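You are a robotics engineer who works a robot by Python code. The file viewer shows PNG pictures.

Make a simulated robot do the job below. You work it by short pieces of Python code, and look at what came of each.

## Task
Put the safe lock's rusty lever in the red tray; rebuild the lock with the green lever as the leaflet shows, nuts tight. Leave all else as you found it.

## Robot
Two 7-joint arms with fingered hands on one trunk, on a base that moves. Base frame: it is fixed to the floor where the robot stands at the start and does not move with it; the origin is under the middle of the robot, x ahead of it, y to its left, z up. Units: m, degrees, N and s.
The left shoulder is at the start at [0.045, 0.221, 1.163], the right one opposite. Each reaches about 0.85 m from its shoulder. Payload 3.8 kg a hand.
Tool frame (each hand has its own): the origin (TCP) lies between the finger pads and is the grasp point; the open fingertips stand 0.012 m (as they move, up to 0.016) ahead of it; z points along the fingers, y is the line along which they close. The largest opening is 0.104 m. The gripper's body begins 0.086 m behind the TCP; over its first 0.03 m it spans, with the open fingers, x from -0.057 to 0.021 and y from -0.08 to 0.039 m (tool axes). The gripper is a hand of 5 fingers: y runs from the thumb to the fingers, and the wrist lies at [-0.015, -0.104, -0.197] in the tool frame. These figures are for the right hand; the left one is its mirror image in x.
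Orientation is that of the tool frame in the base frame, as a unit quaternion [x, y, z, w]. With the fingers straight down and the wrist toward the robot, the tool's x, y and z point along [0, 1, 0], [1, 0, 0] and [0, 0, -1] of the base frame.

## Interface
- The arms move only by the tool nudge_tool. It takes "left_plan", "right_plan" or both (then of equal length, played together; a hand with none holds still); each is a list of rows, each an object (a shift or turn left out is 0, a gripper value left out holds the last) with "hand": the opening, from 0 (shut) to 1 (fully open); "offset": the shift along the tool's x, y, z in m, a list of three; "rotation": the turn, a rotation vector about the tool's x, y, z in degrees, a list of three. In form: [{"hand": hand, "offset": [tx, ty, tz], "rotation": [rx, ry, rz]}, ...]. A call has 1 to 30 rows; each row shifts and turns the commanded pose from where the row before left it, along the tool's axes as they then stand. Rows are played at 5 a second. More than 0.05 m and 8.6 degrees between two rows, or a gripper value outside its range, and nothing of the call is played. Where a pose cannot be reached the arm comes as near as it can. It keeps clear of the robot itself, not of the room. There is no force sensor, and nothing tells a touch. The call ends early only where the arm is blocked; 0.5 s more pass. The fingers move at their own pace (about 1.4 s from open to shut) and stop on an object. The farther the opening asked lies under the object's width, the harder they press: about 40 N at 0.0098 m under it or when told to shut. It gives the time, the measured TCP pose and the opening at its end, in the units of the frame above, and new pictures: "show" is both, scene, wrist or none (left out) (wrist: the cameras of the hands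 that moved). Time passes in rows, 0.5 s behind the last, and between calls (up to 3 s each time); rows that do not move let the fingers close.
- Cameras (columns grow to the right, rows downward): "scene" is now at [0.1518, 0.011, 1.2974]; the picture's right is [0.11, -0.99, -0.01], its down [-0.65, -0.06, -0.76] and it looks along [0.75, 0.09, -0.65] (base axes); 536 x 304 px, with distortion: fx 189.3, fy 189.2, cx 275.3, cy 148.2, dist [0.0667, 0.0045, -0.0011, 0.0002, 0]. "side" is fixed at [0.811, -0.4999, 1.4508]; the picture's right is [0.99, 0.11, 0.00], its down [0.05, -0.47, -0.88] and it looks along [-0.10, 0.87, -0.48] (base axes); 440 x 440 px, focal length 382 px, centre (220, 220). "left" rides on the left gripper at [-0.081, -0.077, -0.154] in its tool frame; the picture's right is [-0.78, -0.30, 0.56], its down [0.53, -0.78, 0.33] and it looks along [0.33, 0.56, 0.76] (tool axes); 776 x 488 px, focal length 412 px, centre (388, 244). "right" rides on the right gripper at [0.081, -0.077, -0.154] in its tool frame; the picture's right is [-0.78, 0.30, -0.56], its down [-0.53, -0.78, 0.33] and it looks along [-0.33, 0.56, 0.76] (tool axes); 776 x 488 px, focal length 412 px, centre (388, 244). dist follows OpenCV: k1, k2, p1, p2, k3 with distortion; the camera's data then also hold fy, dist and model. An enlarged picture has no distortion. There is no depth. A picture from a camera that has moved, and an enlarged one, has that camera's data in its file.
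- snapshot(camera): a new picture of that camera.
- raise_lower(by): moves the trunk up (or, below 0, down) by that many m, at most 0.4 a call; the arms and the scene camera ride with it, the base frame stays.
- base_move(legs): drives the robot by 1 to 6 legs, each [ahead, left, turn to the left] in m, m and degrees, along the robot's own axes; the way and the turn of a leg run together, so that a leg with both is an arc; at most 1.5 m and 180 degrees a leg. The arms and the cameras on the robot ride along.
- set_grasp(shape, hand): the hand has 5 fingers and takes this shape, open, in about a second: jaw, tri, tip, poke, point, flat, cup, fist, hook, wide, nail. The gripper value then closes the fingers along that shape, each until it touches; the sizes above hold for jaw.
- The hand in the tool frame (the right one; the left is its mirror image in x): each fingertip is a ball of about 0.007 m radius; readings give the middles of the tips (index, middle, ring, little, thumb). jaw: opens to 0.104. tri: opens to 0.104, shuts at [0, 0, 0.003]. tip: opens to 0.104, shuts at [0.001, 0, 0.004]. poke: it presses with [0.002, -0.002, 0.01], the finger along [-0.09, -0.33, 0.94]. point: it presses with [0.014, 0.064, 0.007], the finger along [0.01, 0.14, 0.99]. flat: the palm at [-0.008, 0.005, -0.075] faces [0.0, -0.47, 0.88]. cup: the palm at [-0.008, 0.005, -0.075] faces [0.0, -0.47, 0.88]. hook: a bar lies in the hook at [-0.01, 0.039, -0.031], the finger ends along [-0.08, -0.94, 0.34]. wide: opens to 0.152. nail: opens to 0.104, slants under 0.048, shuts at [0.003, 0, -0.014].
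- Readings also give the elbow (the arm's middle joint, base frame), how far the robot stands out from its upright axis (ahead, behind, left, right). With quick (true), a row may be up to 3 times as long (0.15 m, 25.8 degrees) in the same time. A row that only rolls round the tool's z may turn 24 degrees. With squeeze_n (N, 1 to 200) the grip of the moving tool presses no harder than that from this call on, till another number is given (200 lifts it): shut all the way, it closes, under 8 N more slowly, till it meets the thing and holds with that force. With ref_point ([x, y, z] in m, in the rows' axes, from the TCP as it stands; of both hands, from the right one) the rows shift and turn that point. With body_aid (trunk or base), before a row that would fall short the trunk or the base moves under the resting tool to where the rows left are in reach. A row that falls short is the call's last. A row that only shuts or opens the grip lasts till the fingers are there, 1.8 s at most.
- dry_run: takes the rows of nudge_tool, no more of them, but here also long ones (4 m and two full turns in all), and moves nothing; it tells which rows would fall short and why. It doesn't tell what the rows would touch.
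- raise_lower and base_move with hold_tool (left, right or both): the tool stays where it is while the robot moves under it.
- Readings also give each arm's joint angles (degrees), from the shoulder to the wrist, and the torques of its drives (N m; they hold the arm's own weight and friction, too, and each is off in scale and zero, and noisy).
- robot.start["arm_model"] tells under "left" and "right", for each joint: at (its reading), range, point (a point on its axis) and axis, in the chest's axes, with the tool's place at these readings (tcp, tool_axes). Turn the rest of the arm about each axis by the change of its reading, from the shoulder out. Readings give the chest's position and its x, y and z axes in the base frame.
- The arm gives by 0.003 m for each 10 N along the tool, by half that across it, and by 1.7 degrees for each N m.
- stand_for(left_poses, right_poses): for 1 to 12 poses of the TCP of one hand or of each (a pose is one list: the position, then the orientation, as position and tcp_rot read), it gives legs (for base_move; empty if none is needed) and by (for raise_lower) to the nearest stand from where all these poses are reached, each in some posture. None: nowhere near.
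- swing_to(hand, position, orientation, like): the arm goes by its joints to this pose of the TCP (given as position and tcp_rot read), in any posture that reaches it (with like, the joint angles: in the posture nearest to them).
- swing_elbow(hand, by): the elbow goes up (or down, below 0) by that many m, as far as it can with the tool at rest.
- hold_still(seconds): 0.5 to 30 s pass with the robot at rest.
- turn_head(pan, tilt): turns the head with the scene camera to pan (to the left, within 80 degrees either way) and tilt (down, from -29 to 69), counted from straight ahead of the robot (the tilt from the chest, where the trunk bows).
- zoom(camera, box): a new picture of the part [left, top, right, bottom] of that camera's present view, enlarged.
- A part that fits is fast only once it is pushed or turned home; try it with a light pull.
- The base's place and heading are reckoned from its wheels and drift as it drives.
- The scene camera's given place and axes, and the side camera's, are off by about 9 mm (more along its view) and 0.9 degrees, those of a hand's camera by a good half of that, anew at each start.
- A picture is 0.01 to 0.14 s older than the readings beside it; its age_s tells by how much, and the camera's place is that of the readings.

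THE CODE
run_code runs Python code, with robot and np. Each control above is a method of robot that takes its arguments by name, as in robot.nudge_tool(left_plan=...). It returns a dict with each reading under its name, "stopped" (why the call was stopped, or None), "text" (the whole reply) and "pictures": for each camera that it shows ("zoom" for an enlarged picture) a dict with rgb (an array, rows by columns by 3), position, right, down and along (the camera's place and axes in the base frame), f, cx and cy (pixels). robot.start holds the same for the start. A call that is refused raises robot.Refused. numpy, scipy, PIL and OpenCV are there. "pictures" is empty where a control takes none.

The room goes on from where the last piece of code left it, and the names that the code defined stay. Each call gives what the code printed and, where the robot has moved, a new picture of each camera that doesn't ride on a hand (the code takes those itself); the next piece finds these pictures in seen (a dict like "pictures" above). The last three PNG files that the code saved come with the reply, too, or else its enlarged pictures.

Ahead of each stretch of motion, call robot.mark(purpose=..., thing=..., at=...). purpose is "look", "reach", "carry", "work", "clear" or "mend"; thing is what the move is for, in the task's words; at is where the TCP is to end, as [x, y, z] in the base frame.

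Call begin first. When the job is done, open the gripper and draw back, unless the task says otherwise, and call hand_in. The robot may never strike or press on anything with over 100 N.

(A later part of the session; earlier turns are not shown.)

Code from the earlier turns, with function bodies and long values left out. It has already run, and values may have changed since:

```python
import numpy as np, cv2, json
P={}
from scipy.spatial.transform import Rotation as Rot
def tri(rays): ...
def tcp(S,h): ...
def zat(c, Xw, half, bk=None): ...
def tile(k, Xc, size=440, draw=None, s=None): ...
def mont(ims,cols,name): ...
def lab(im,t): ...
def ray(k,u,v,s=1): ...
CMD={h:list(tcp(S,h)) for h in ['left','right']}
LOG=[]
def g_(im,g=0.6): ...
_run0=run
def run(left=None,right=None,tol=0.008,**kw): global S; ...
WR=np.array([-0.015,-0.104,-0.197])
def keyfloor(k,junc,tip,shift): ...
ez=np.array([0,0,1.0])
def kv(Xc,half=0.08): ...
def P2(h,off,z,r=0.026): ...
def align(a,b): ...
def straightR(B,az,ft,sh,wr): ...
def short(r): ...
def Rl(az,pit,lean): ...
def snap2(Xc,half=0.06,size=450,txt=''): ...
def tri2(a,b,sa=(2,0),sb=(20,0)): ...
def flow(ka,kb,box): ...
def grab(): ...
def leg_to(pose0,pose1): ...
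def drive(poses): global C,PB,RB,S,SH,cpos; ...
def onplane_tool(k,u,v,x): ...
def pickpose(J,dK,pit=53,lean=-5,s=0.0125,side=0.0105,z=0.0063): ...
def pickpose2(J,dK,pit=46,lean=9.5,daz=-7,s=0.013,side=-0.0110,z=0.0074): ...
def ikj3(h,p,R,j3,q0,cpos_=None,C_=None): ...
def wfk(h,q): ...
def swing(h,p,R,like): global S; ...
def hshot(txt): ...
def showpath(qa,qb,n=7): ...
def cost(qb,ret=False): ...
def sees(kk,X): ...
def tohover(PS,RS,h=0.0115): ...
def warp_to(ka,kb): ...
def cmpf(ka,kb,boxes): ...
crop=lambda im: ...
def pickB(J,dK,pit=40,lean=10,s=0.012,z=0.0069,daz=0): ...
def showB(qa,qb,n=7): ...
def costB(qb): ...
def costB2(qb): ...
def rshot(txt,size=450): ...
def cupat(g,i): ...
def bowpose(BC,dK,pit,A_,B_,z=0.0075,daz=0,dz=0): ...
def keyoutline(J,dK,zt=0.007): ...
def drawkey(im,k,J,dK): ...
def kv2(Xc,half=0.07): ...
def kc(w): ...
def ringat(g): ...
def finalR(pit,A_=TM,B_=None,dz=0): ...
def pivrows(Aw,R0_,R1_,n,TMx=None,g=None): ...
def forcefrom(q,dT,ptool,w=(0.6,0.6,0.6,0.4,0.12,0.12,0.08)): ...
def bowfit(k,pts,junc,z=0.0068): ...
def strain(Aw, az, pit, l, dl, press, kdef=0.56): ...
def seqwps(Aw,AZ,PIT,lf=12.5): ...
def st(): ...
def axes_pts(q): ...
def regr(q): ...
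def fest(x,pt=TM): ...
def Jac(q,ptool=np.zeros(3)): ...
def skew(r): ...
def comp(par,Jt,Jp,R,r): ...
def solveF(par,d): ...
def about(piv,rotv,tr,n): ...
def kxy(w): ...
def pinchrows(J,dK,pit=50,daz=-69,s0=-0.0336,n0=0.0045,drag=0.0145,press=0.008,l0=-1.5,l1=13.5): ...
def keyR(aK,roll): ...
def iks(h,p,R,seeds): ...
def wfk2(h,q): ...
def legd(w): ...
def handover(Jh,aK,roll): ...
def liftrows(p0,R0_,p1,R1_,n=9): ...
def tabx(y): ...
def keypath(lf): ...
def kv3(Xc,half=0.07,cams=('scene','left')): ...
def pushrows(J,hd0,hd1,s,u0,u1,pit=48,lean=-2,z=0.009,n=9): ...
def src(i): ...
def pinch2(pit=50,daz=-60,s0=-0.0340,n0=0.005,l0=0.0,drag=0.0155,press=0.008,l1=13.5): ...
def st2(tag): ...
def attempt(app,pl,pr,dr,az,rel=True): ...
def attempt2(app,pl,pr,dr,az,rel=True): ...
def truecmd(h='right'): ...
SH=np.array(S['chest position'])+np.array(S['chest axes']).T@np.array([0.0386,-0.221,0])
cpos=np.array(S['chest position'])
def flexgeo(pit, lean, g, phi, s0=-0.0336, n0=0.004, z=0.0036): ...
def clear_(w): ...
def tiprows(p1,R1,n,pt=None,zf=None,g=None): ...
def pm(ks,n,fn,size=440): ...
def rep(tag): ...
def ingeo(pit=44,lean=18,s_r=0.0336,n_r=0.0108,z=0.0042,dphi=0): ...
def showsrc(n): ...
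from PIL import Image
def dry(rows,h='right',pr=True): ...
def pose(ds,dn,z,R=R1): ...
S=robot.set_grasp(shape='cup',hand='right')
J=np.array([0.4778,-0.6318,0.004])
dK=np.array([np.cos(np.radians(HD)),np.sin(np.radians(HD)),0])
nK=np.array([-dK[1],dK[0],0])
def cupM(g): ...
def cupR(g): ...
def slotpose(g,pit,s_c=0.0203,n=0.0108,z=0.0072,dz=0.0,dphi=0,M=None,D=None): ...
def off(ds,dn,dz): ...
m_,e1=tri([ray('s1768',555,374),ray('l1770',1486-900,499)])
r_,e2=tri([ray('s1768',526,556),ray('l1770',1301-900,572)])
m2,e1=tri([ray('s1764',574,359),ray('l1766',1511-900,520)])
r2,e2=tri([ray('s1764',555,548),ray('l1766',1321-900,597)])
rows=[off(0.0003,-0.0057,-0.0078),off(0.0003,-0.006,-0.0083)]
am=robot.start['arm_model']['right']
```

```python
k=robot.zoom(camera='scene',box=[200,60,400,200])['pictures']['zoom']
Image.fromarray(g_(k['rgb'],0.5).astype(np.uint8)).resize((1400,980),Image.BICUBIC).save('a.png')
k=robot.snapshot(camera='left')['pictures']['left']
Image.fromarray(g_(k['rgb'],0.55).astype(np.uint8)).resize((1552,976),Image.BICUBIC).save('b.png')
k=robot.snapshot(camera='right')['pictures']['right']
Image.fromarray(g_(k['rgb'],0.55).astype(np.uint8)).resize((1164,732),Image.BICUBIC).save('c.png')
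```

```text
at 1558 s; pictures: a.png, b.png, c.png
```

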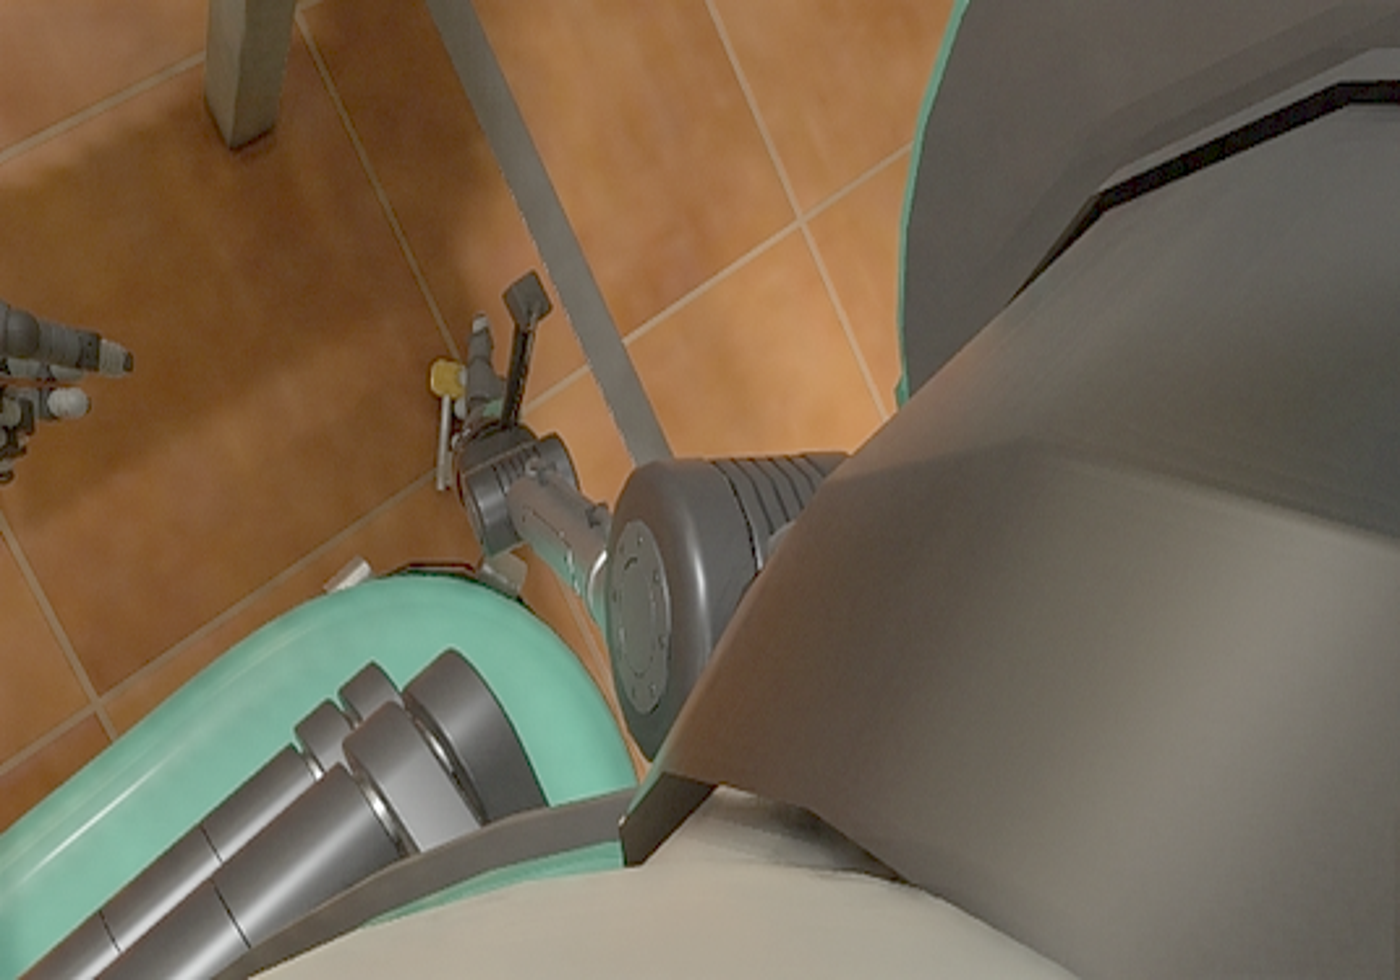

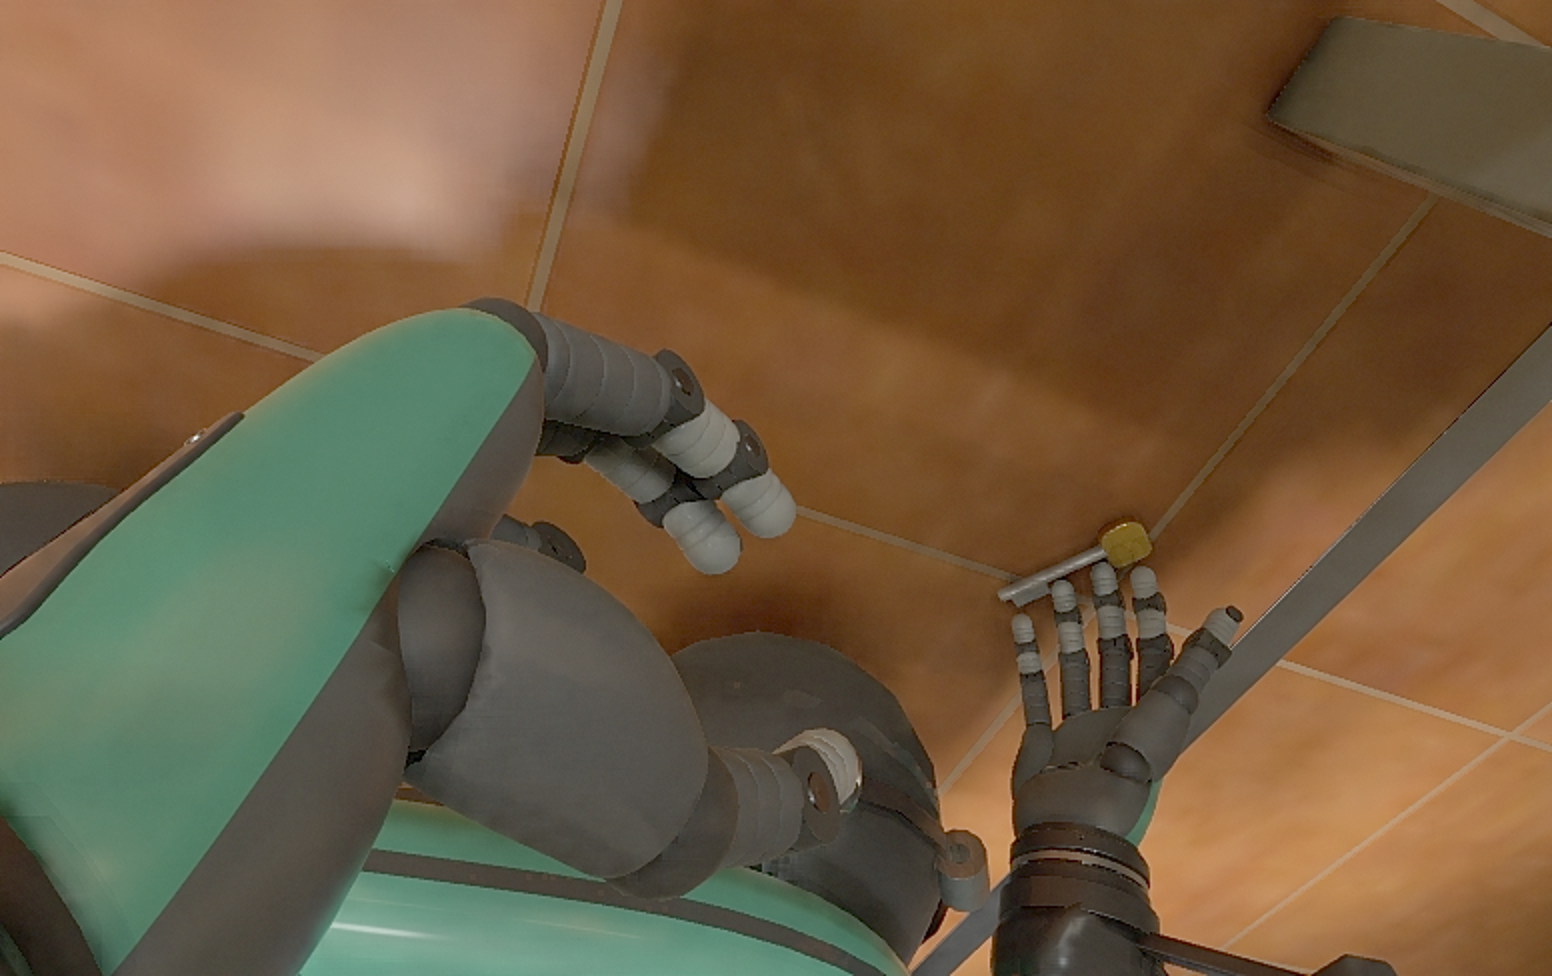

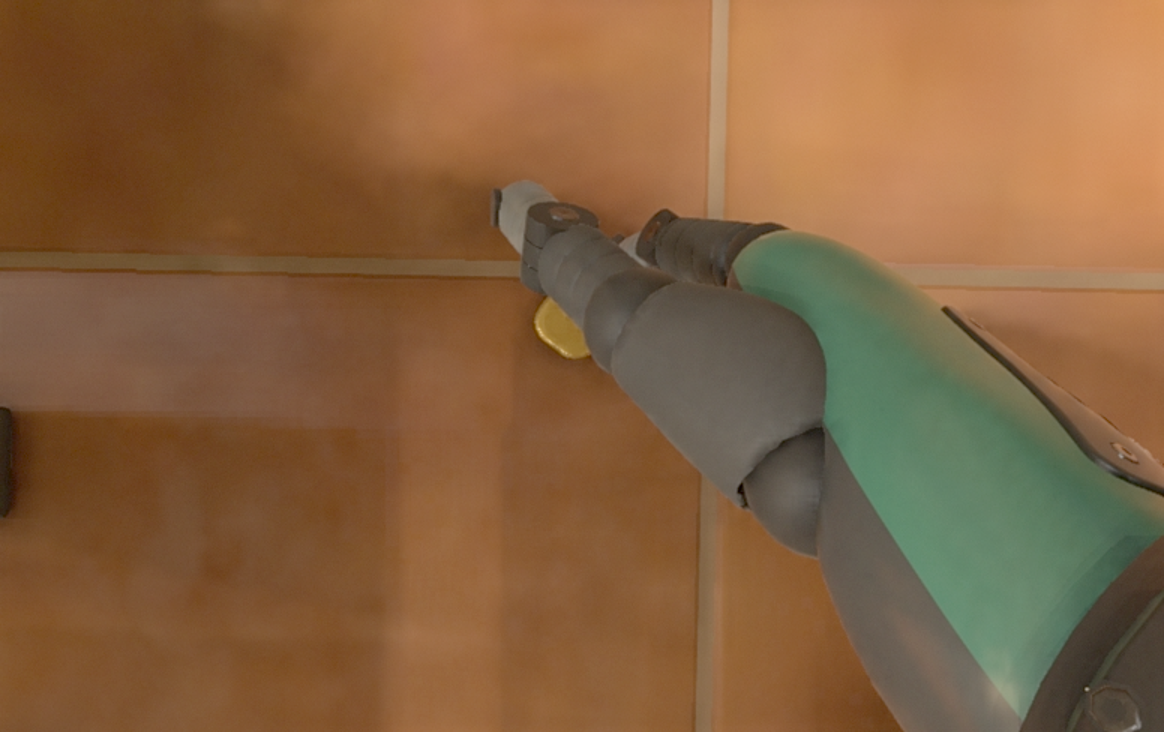

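```python
rows=[off(0.0003,-0.0055,-0.007),off(0.0003,-0.005,-0.006)]
run(right=rows); T=st2('in4'); print(fest(LOG[-1],cupM(0.15)))
ks=kv3(np.array([J[0],J[1],0.004])+0.02*dK,0.06)
```

```text
time: 1559.7
left_position: [0.5519, -0.3597, 0.2571]
left_tcp_rot: [0.183, 0.824, -0.523, -0.118]
left_gripper_width: 0.0469
left_shape: tri
left_fingertips: [[-0.0089, 0.0306, 0.004], [0.0086, 0.0301, 0.0041], [0.0253, -0.007, -0.055], [0.0359, -0.0076, -0.0616], [0.0007, -0.0302, 0.0029]]
left_joint angles: [39.2, 2.2, -43.1, 63.3, 38.0, -67.9, 85.5]
left_joint torques: [7.85, -3.28, 1.51, 6.64, 0.57, 0.12, 0.14]
left_elbow: [0.3494, -0.0813, 0.5826]
right_position: [0.4834, -0.5853, 0.0487]
right_tcp_rot: [0.937, -0.155, 0.22, -0.222]
right_gripper_width: 0.0065
right_shape: cup
right_fingertips: [[0.0137, 0.0644, -0.0028], [-0.0058, 0.0685, 0.0053], [-0.0313, 0.0613, 0.0011], [-0.0564, 0.0469, -0.018], [0.0541, 0.0412, -0.0341]]
right_joint angles: [29.7, 0.3, 36.7, 13.4, 24.4, 8.5, 61.5]
right_joint torques: [3.64, -4.59, 5.55, -8.79, 0.55, -1.58, -0.51]
right_elbow: [0.3629, -0.5319, 0.5765]
right joints allow a turn about the tool's z of: [0.0, 0.0]
trunk travel left (down, up): [0.0, 0.456]
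robot x, y, heading: [0.1587, -0.3146, 7.3]
stands out: [0.502, 0.383, 0.357, 0.39]
chest position: [0.2761, -0.3015, 0.8902]
chest axes: [[0.8524, 0.1114, -0.5109], [-0.1304, 0.9915, -0.0015], [0.5064, 0.0679, 0.8596]]
head pan, tilt: [-40.1, 62.0]
stopped in row 1 (right hand): the arm was blocked; the commanded pose is now the measured one
right t=1559.7 cmd=[ 0.4866 -0.5833  0.0571] err_mm=[-3.2 -2.  -8.4] err_deg=[-5.46  3.62  3.02] w=0.0065 q=[29.7, 0.3, 36.7, 13.4, 24.4, 8.5, 61.5] tq=[3.64, -4.59, 5.55, -8.79, 0.55, -1.58, -0.51] stopped=stopped in row 1 (right hand): the arm was blocked; the commanded pose is now the measured one
Traceback (most recent call last):
  File "code546", line 2, in <module>
    run(right=rows); T=st2('in4'); print(fest(LOG[-1],cupM(0.15)))
    ~~~^^^^^^^^^^^^
  File "code163", line 10, in run
    _run0(**{h:pl[h][i:i+sz] for h in pl},**kw)
    ~~~~~^^^^^^^^^^^^^^^^^^^^^^^^^^^^^^^^^^^^^^
  File "code38", line 18, in run
    raise RuntimeError('stopped: '+str(S['stopped']))
RuntimeError: stopped: stopped in row 1 (right hand): the arm was blocked; the commanded pose is now the measured one
at 1560 s; pictures: scene, side
```

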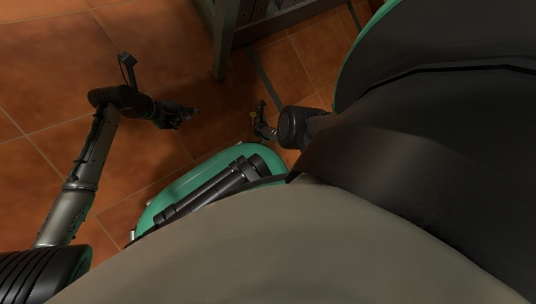

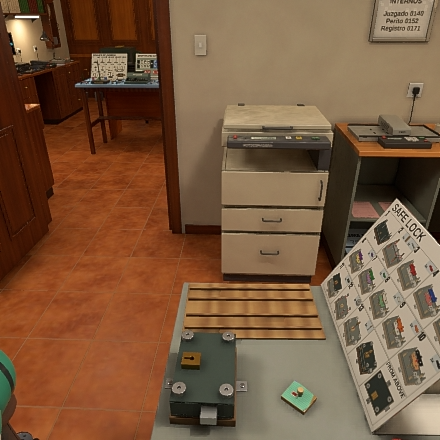

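```python
T=st2('blk'); print(fest(LOG[-1],cupM(0.15)))
pc,Rc=truecmd('right'); pm_,Rm=tcp(S,'right'); print(pc,pm_,np.degrees(Rot.from_matrix(Rc@Rm.T).as_rotvec()))
print('reach',np.linalg.norm(pm_+Rm@WR-SH),np.linalg.norm(pc+Rc@WR-SH))
ks=kv3(np.array([J[0],J[1],0.004])+0.02*dK,0.06)
```

```text
blk tool mid [-0.0058, 0.0685, 0.0053] ring [-0.0313, 0.0613, 0.0011] sp 26.8 | mid (4.1, 12.0, 9.3) ring (30.9, 12.0, 7.4) | lean 20.1 pitch 31.0
(array([  2.8,  -7. ,   4.2, -10.4,   0.8,  -2.2,  -0.6]), array([  5.1, -10. ,  -3.4]), array([7.1, 9.2, 1.7]), array([ 5.71,  1.68,  4.95, -5.56,  0.73,  0.15, -0.67]))
[ 0.4799 -0.5824  0.0499] [ 0.4834 -0.5853  0.0487] [ 2.8153 -1.1429 -0.0694]
reach 0.6206478513940189 0.6200217723014361
at 1560 s; pictures: scene, side, a.png
```

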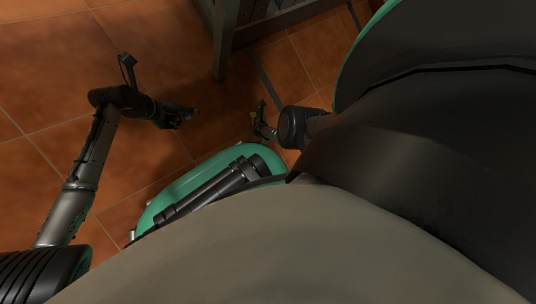

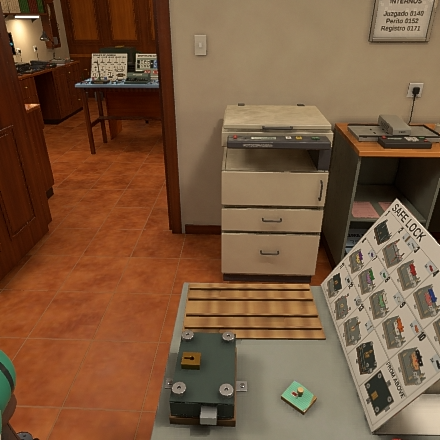

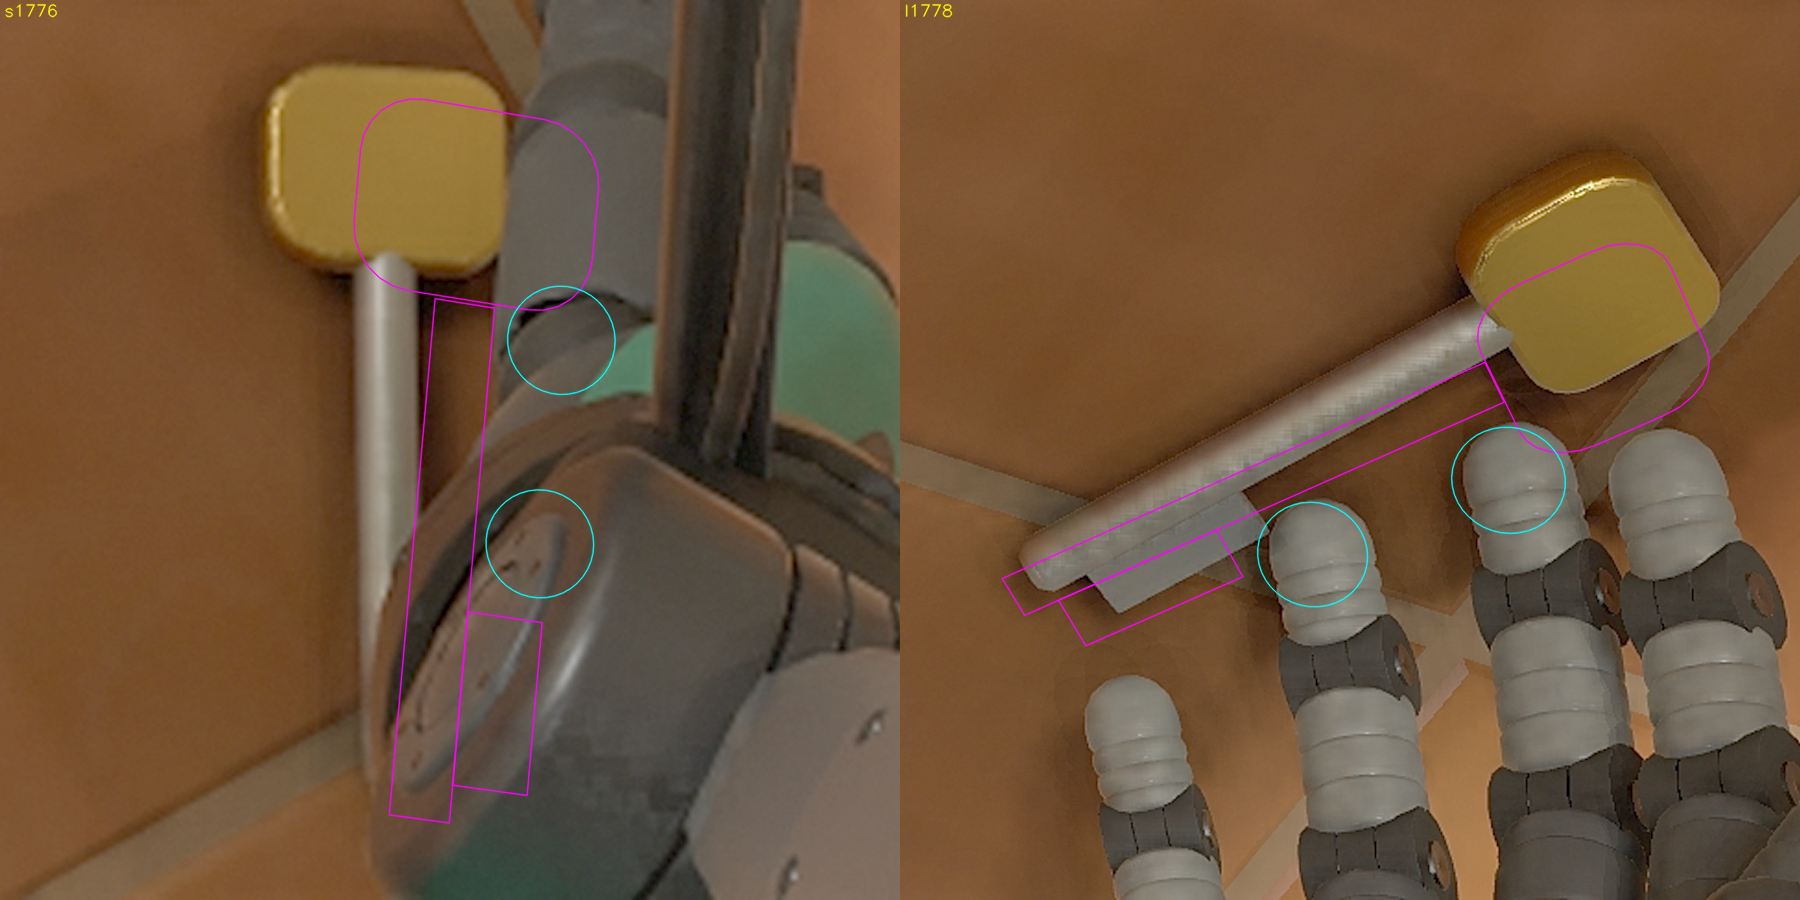

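```python
CMD['right']=[pc,Rc]
robot.mark(purpose='mend',thing='key',at=[float(a) for a in pc+0.02*ez])
rows=[(pc+ez*d,Rc,None) for d in (0.002,0.006,0.013,0.02)]
print(short(dry(rows,pr=False)))
_run0(right=rows); T=st2('up'); print(fest(LOG[-1],cupM(0.15)))
print(S['trunk travel left (down, up)'],S['chest position'],S['right_elbow'])
ks=kv3(np.array([J[0],J[1],0.004])+0.02*dK-0.006*nK,0.06)
```

```text
OK
right t=1562.5 cmd=[ 0.4799 -0.5824  0.0699] err_mm=[ 1.3  1.6 -0.1] err_deg=[-0.21  0.07  0.18] w=0.0072 q=[14.4, 13.9, -21.2, 41.9, 137.1, 17.6, 8.9] tq=[0.06, 3.05, 2.39, 2.0, -0.46, 0.32, 0.09] stopped=None
up tool mid [-0.0098, 0.072, 0.0054] ring [-0.0344, 0.0651, -0.0014] sp 26.4 | mid (11.4, 10.7, 24.4) ring (37.7, 12.2, 24.9) | lean 20.0 pitch 34.0
(array([ 0.4, -0.7,  0.2, -0.4, -0.1, -0. ,  0. ]), array([-0.3,  0.1,  1.2]), array([ 0.1, -0.7, -1. ]), array([ 0.31, -0.65,  0.24, -0.33, -0.09,  0.04,  0.03]))
[0.0, 0.456] [0.2754, -0.3028, 0.8899] [0.2934, -0.5844, 0.5872]
at 1562 s; pictures: scene, side, a.png
```

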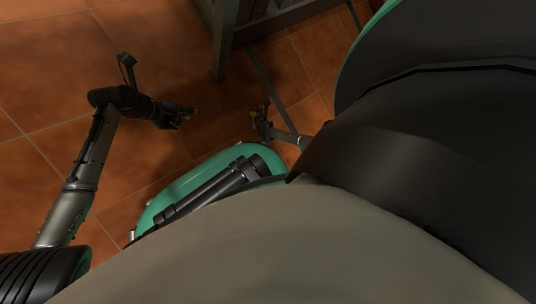

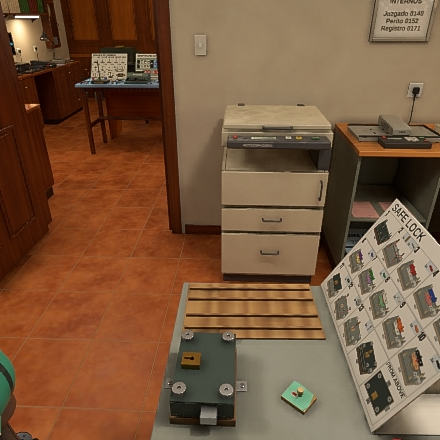

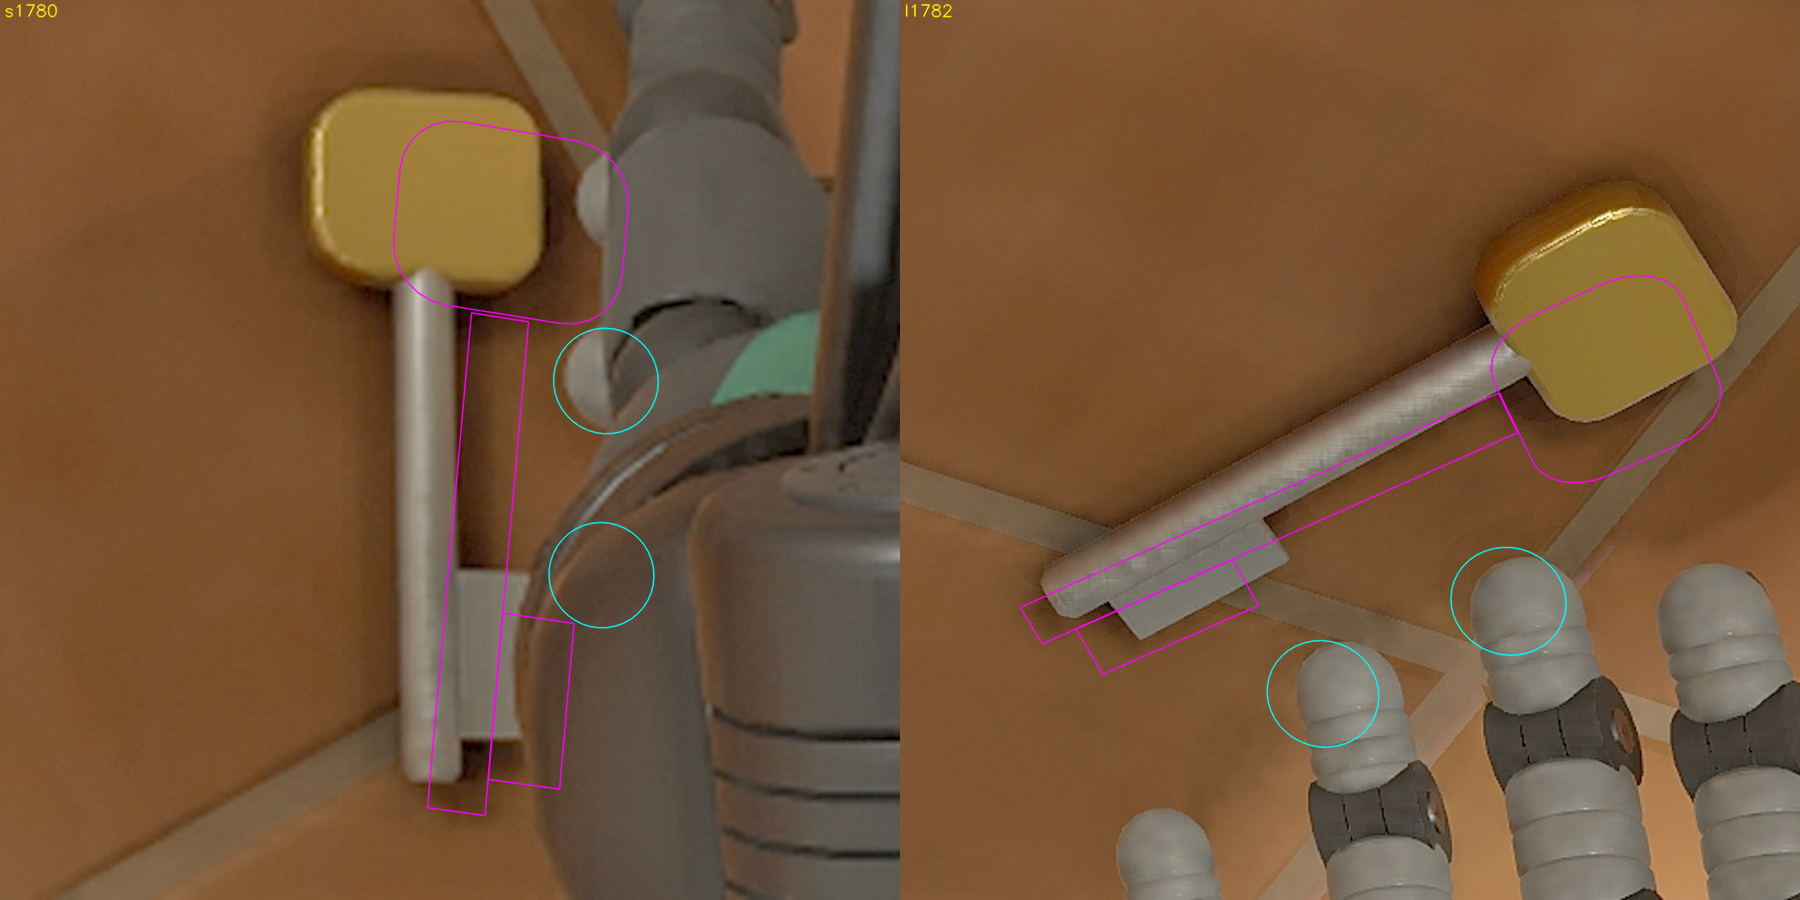

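```python
a1,b1,d1=keyfloor('s1780',(424,284),(431,778),(0,0))
a2,b2,d2=keyfloor('l1782',(1508-900,346),(1057-900,594),(0,0))
ims=[]
for c in ('scene','left'):
    kk=zat(c,(a1+b1)/2*0.6+a1*0.4,0.045); im=np.ascontiguousarray(g_(tile(kk,None,900),0.55)); lab(im,kk); ims.append(im)
mont(ims,2,'a.png')
ims=[]
for kk,box in (('s1764',(330,90,630,390)),('s1780',(290,70,590,370)),('l1766',(530,200,830,500)),('l1782',(550,160,850,460))):
    im=g_(P[kk]['rgb'],0.55)[box[1]:box[3],box[0]:box[2]]; ims.append(np.ascontiguousarray(cv2.resize(np.asarray(im).astype(np.uint8),(600,600),interpolation=cv2.INTER_CUBIC)))
mont(ims,2,'b.png')
```

```text
junction [ 0.4861 -0.6243  0.004 ] tip [ 0.4258 -0.5936  0.004 ] len 0.0677 az 153.0
junction [ 0.4868 -0.6246  0.004 ] tip [ 0.4265 -0.5946  0.004 ] len 0.0673 az 153.5
at 1562 s; pictures: a.png, b.png
```

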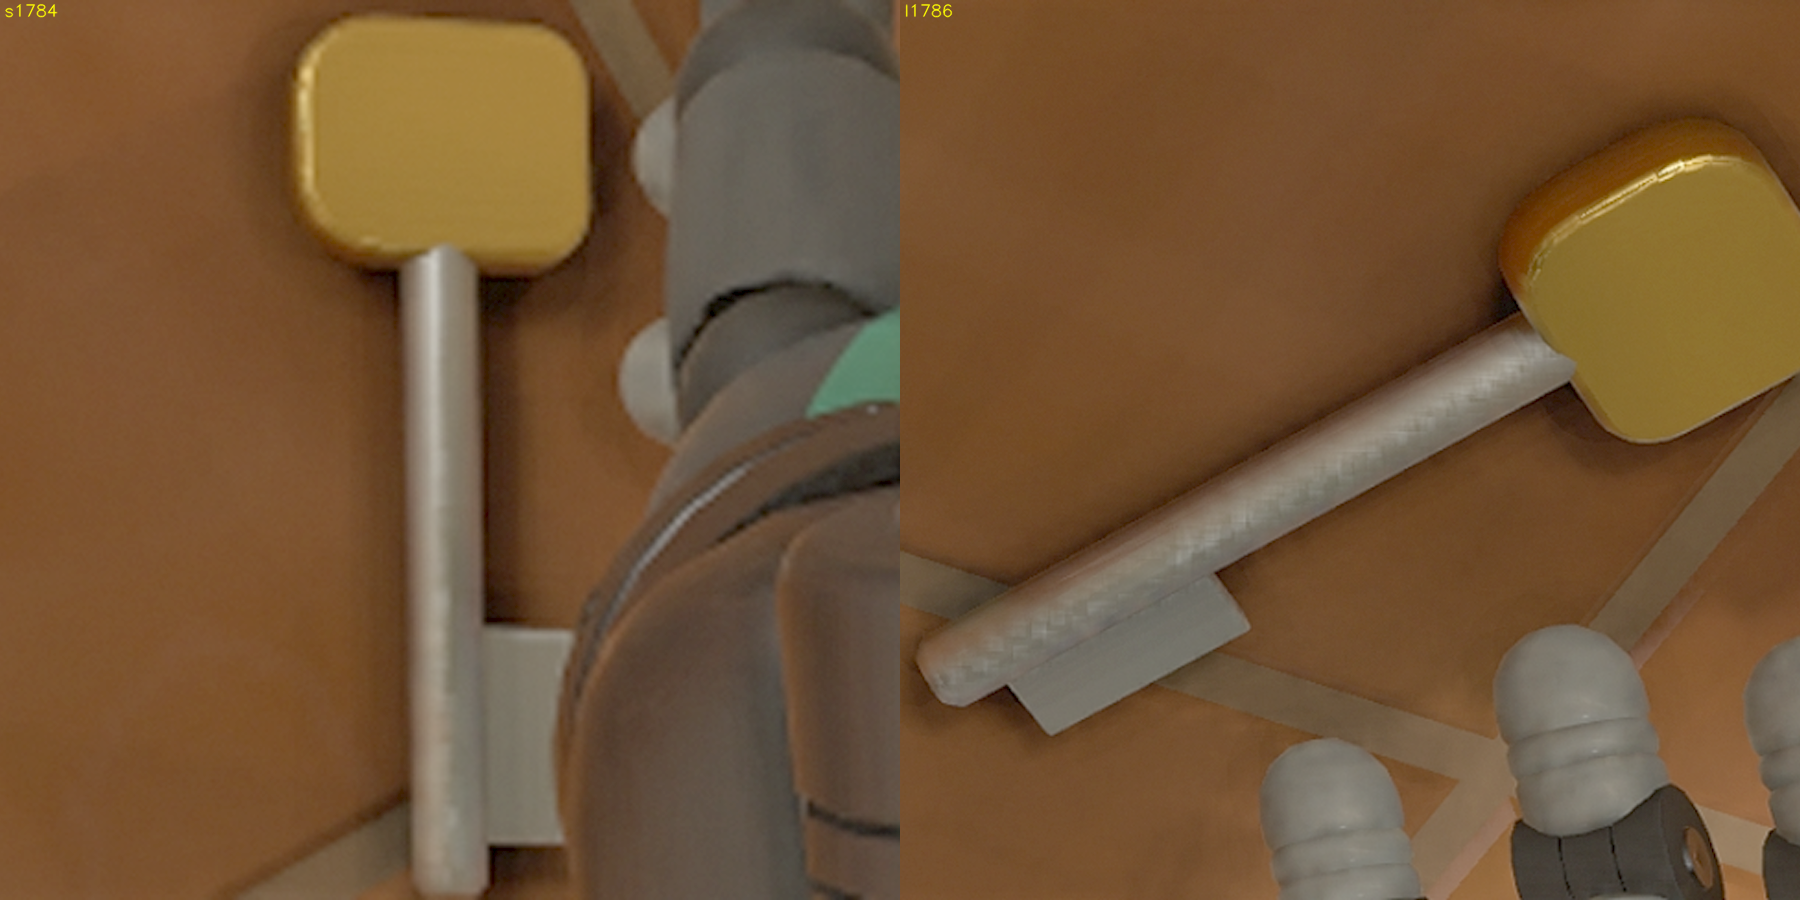

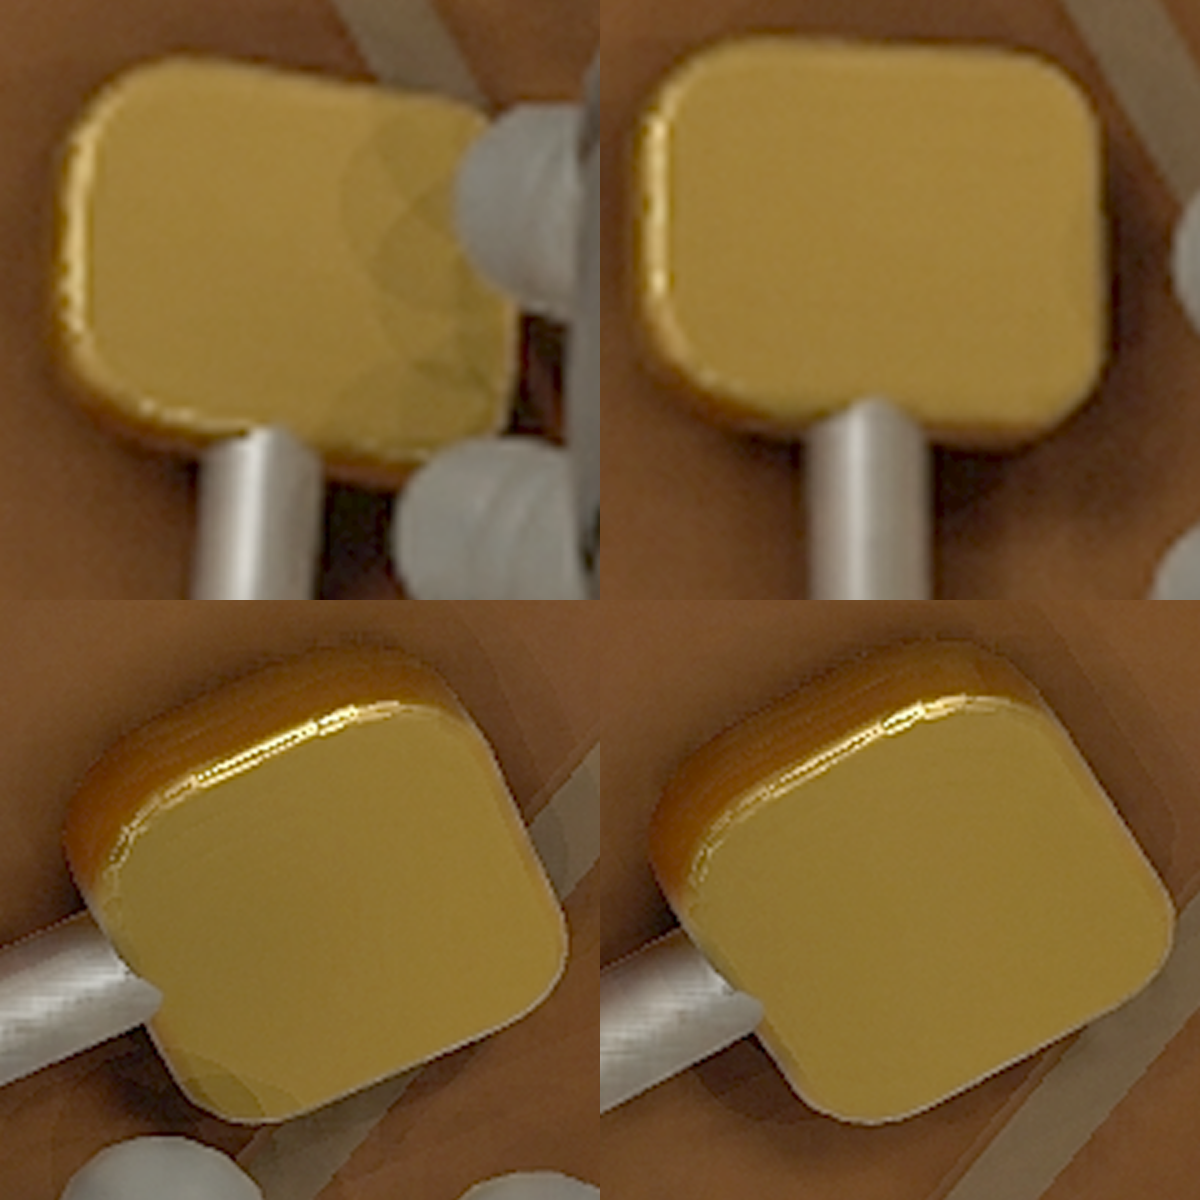

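```python
J=np.array([0.4864,-0.6244,0.004]); HD=153.2
dK=np.array([np.cos(np.radians(HD)),np.sin(np.radians(HD)),0]); nK=np.array([-dK[1],dK[0],0])
C=np.array(S['chest axes']).T; cpos=np.array(S['chest position']); SH=cpos+C@np.array([0.0397,-0.2212,0.0002]); print(SH)
for pit in (35,38,41,44):
    out=[]
    for g,n in ((0.35,0.0108),(0.5,0.009),(0.65,0.007)):
        p_,R_,az_,l_=slotpose(g,pit,n=n,z=0.008)
        q,e=ikj3('right',p_,R_,-21,np.array(S['right_joint angles'])); out.append((np.round(q).astype(int).tolist(),round(float(np.linalg.norm(p_+R_@WR-SH)),4)))
    print(pit,round(az_),round(l_),np.round(p_+R_@WR-SH,3),out)
```

```text
[ 0.3381 -0.5177  0.8697]
35 73 18 [ 0.075 -0.027 -0.607] [([22, 10, -21, 30, 123, 12, 17], 0.6148), ([21, 10, -21, 32, 132, 12, 6], 0.6129), ([21, 10, -21, 33, 138, 13, -2], 0.6122)]
38 72 18 [ 0.069 -0.039 -0.605] [([20, 12, -21, 31, 116, 9, 26], 0.6138), ([20, 12, -21, 33, 129, 9, 10], 0.6114), ([20, 11, -21, 34, 138, 10, 0], 0.6102)]
41 71 18 [ 0.063 -0.05  -0.604] [([20, 13, -21, 31, 97, 6, 46], 0.6137), ([19, 13, -21, 34, 119, 6, 22], 0.6108), ([19, 13, -21, 35, 135, 6, 5], 0.6092)]
44 70 19 [ 0.057 -0.062 -0.603] [([19, 14, -21, 30, 55, 5, 89], 0.6144), ([18, 14, -21, 34, 80, 3, 62], 0.6111), ([18, 14, -21, 35, 113, 3, 28], 0.6091)]
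at 1562 s; pictures: none, as the robot has not moved
```

```python
G0=0.35
p_,R_,az_,l_=slotpose(G0,37,n=0.0108,z=0.0165)
robot.mark(purpose='mend',thing='key',at=[float(a) for a in p_])
p0,R0_=CMD['right']; fa=p0+R0_@cupM(0.15); fb=p_+R_@cupM(G0); rv_=Rot.from_matrix(R_@R0_.T).as_rotvec()
rows=[]
for t,tz,g in ((0.3,0.0,0.217),(0.7,0.2,0.283),(0.95,0.6,0.35),(1,1,0.35)):
    R=Rot.from_rotvec(rv_*t).as_matrix()@R0_; f=fa+(fb-fa)*np.array([t,t,tz])
    rows.append((f-R@cupM(g),R,g))
print(short(dry(rows,pr=False)))
run(right=rows); T=st2('hov3')
ks=kv3(np.array([J[0],J[1],0.004])+0.02*dK,0.06)
```

```text
OK
right t=1563.7 cmd=[ 0.4926 -0.5634  0.0667] err_mm=[-0.1  1.1  0.3] err_deg=[-0.11 -0.26 -0.22] w=0.0209 q=[16.8, 13.0, -21.3, 38.5, 132.8, 12.5, 8.8] tq=[0.5, 3.86, 2.6, 1.99, -0.32, 0.3, 0.06] stopped=None
hov3 tool mid [-0.0089, 0.0871, -0.0033] ring [-0.0353, 0.0785, -0.0078] sp 28.1 | mid (7.1, 12.2, 17.2) ring (35.2, 10.8, 16.5) | lean 19.8 pitch 37.0
at 1564 s; pictures: scene, side, a.png
```

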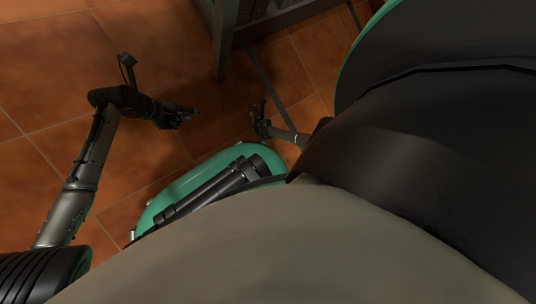

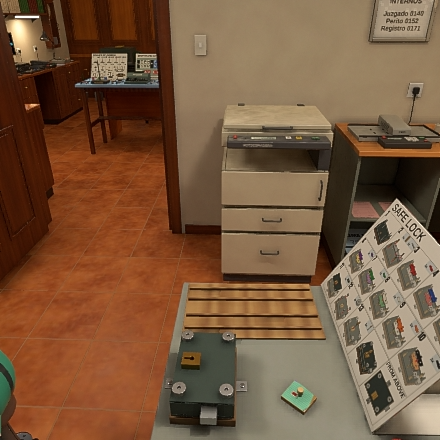

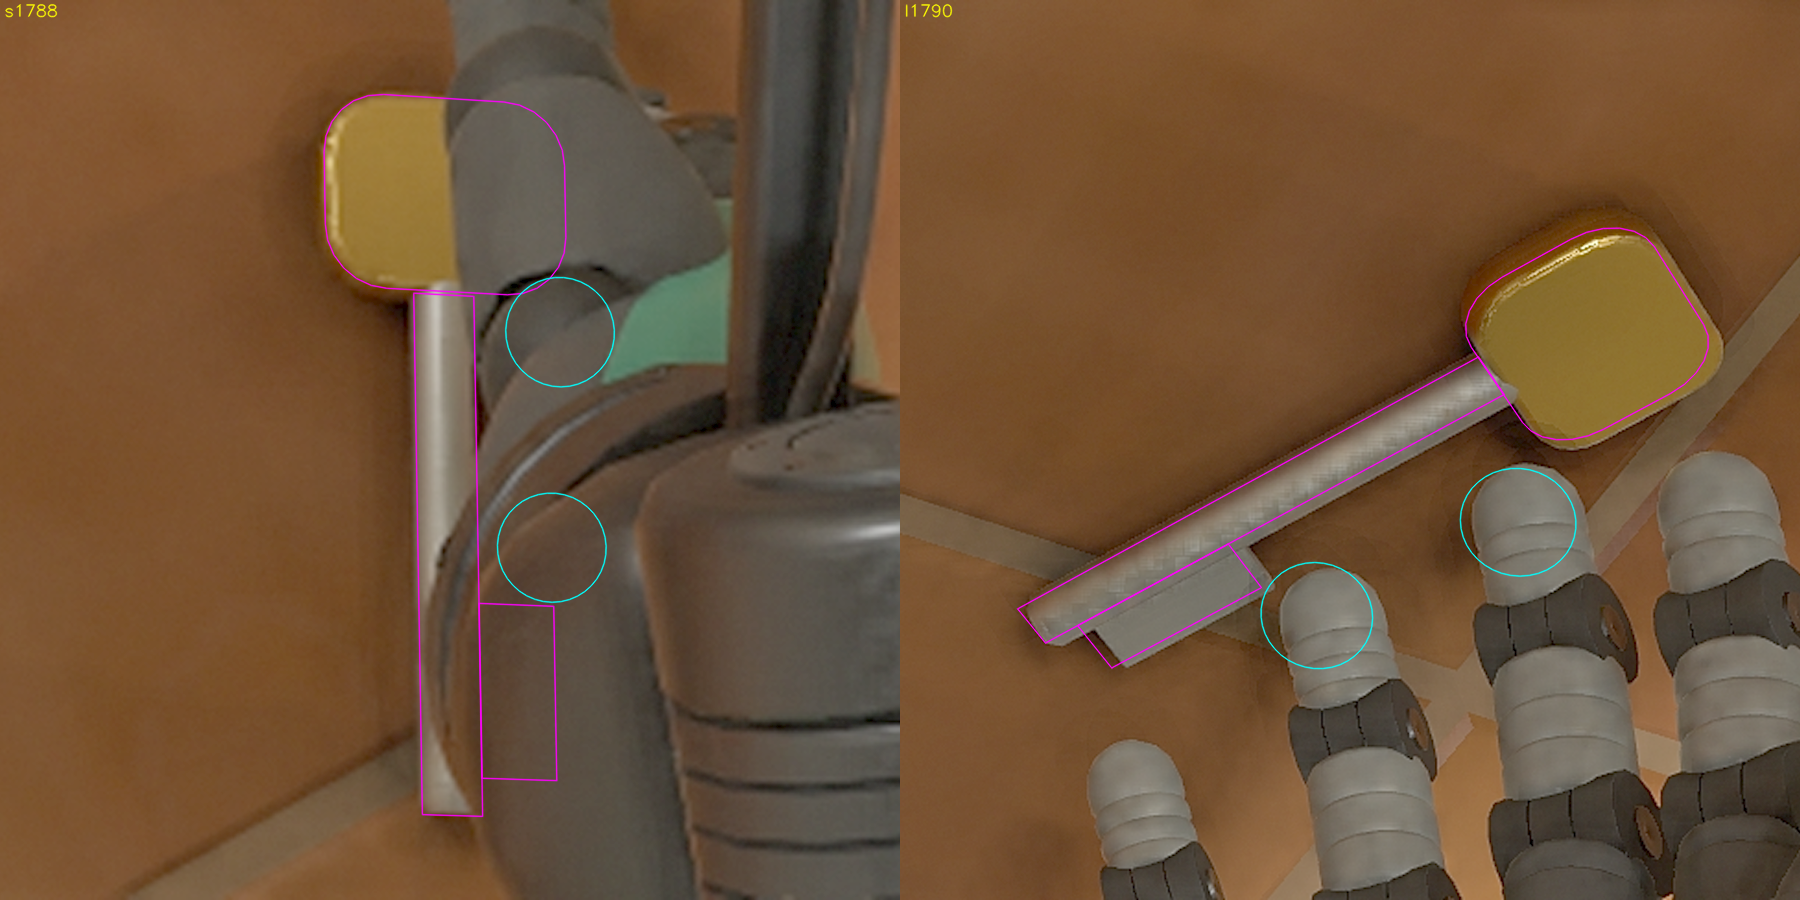

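```python
pH,RH=[x.copy() for x in CMD['right']]
rows=[off(-0.0004,-0.0002,-0.002),off(-0.0006,-0.0004,-0.0045),off(-0.0006,-0.0006,-0.0065),off(-0.0006,-0.0008,-0.008),off(-0.0006,-0.001,-0.0088)]
run(right=rows); T=st2('in5'); print(fest(LOG[-1],cupM(0.35)))
ks=kv3(np.array([J[0],J[1],0.004])+0.02*dK,0.06)
```

```text
right t=1565.2 cmd=[ 0.4936 -0.5628  0.0579] err_mm=[-1.4 -0.4  0.4] err_deg=[-0.93  0.12 -0.29] w=0.021 q=[20.6, 9.3, -15.6, 29.8, 116.7, 9.7, 18.4] tq=[0.4, 3.11, 1.55, 0.71, 0.14, 0.07, 0.07] stopped=None
in5 tool mid [-0.0088, 0.0861, -0.002] ring [-0.0337, 0.0786, -0.0066] sp 26.4 | mid (6.9, 12.3, 9.2) ring (33.3, 11.7, 8.4) | lean 19.8 pitch 36.0
(array([ 0. , -0. , -0.3, -1.3,  0.4, -0.3,  0. ]), array([-1.6,  2.3, 13.9]), array([  2.4,  -9.4, -10.3]), array([ 0.54, -0.29, -0.44, -0.08,  0.24,  0.06, -0.08]))
at 1565 s; pictures: scene, side, a.png
```

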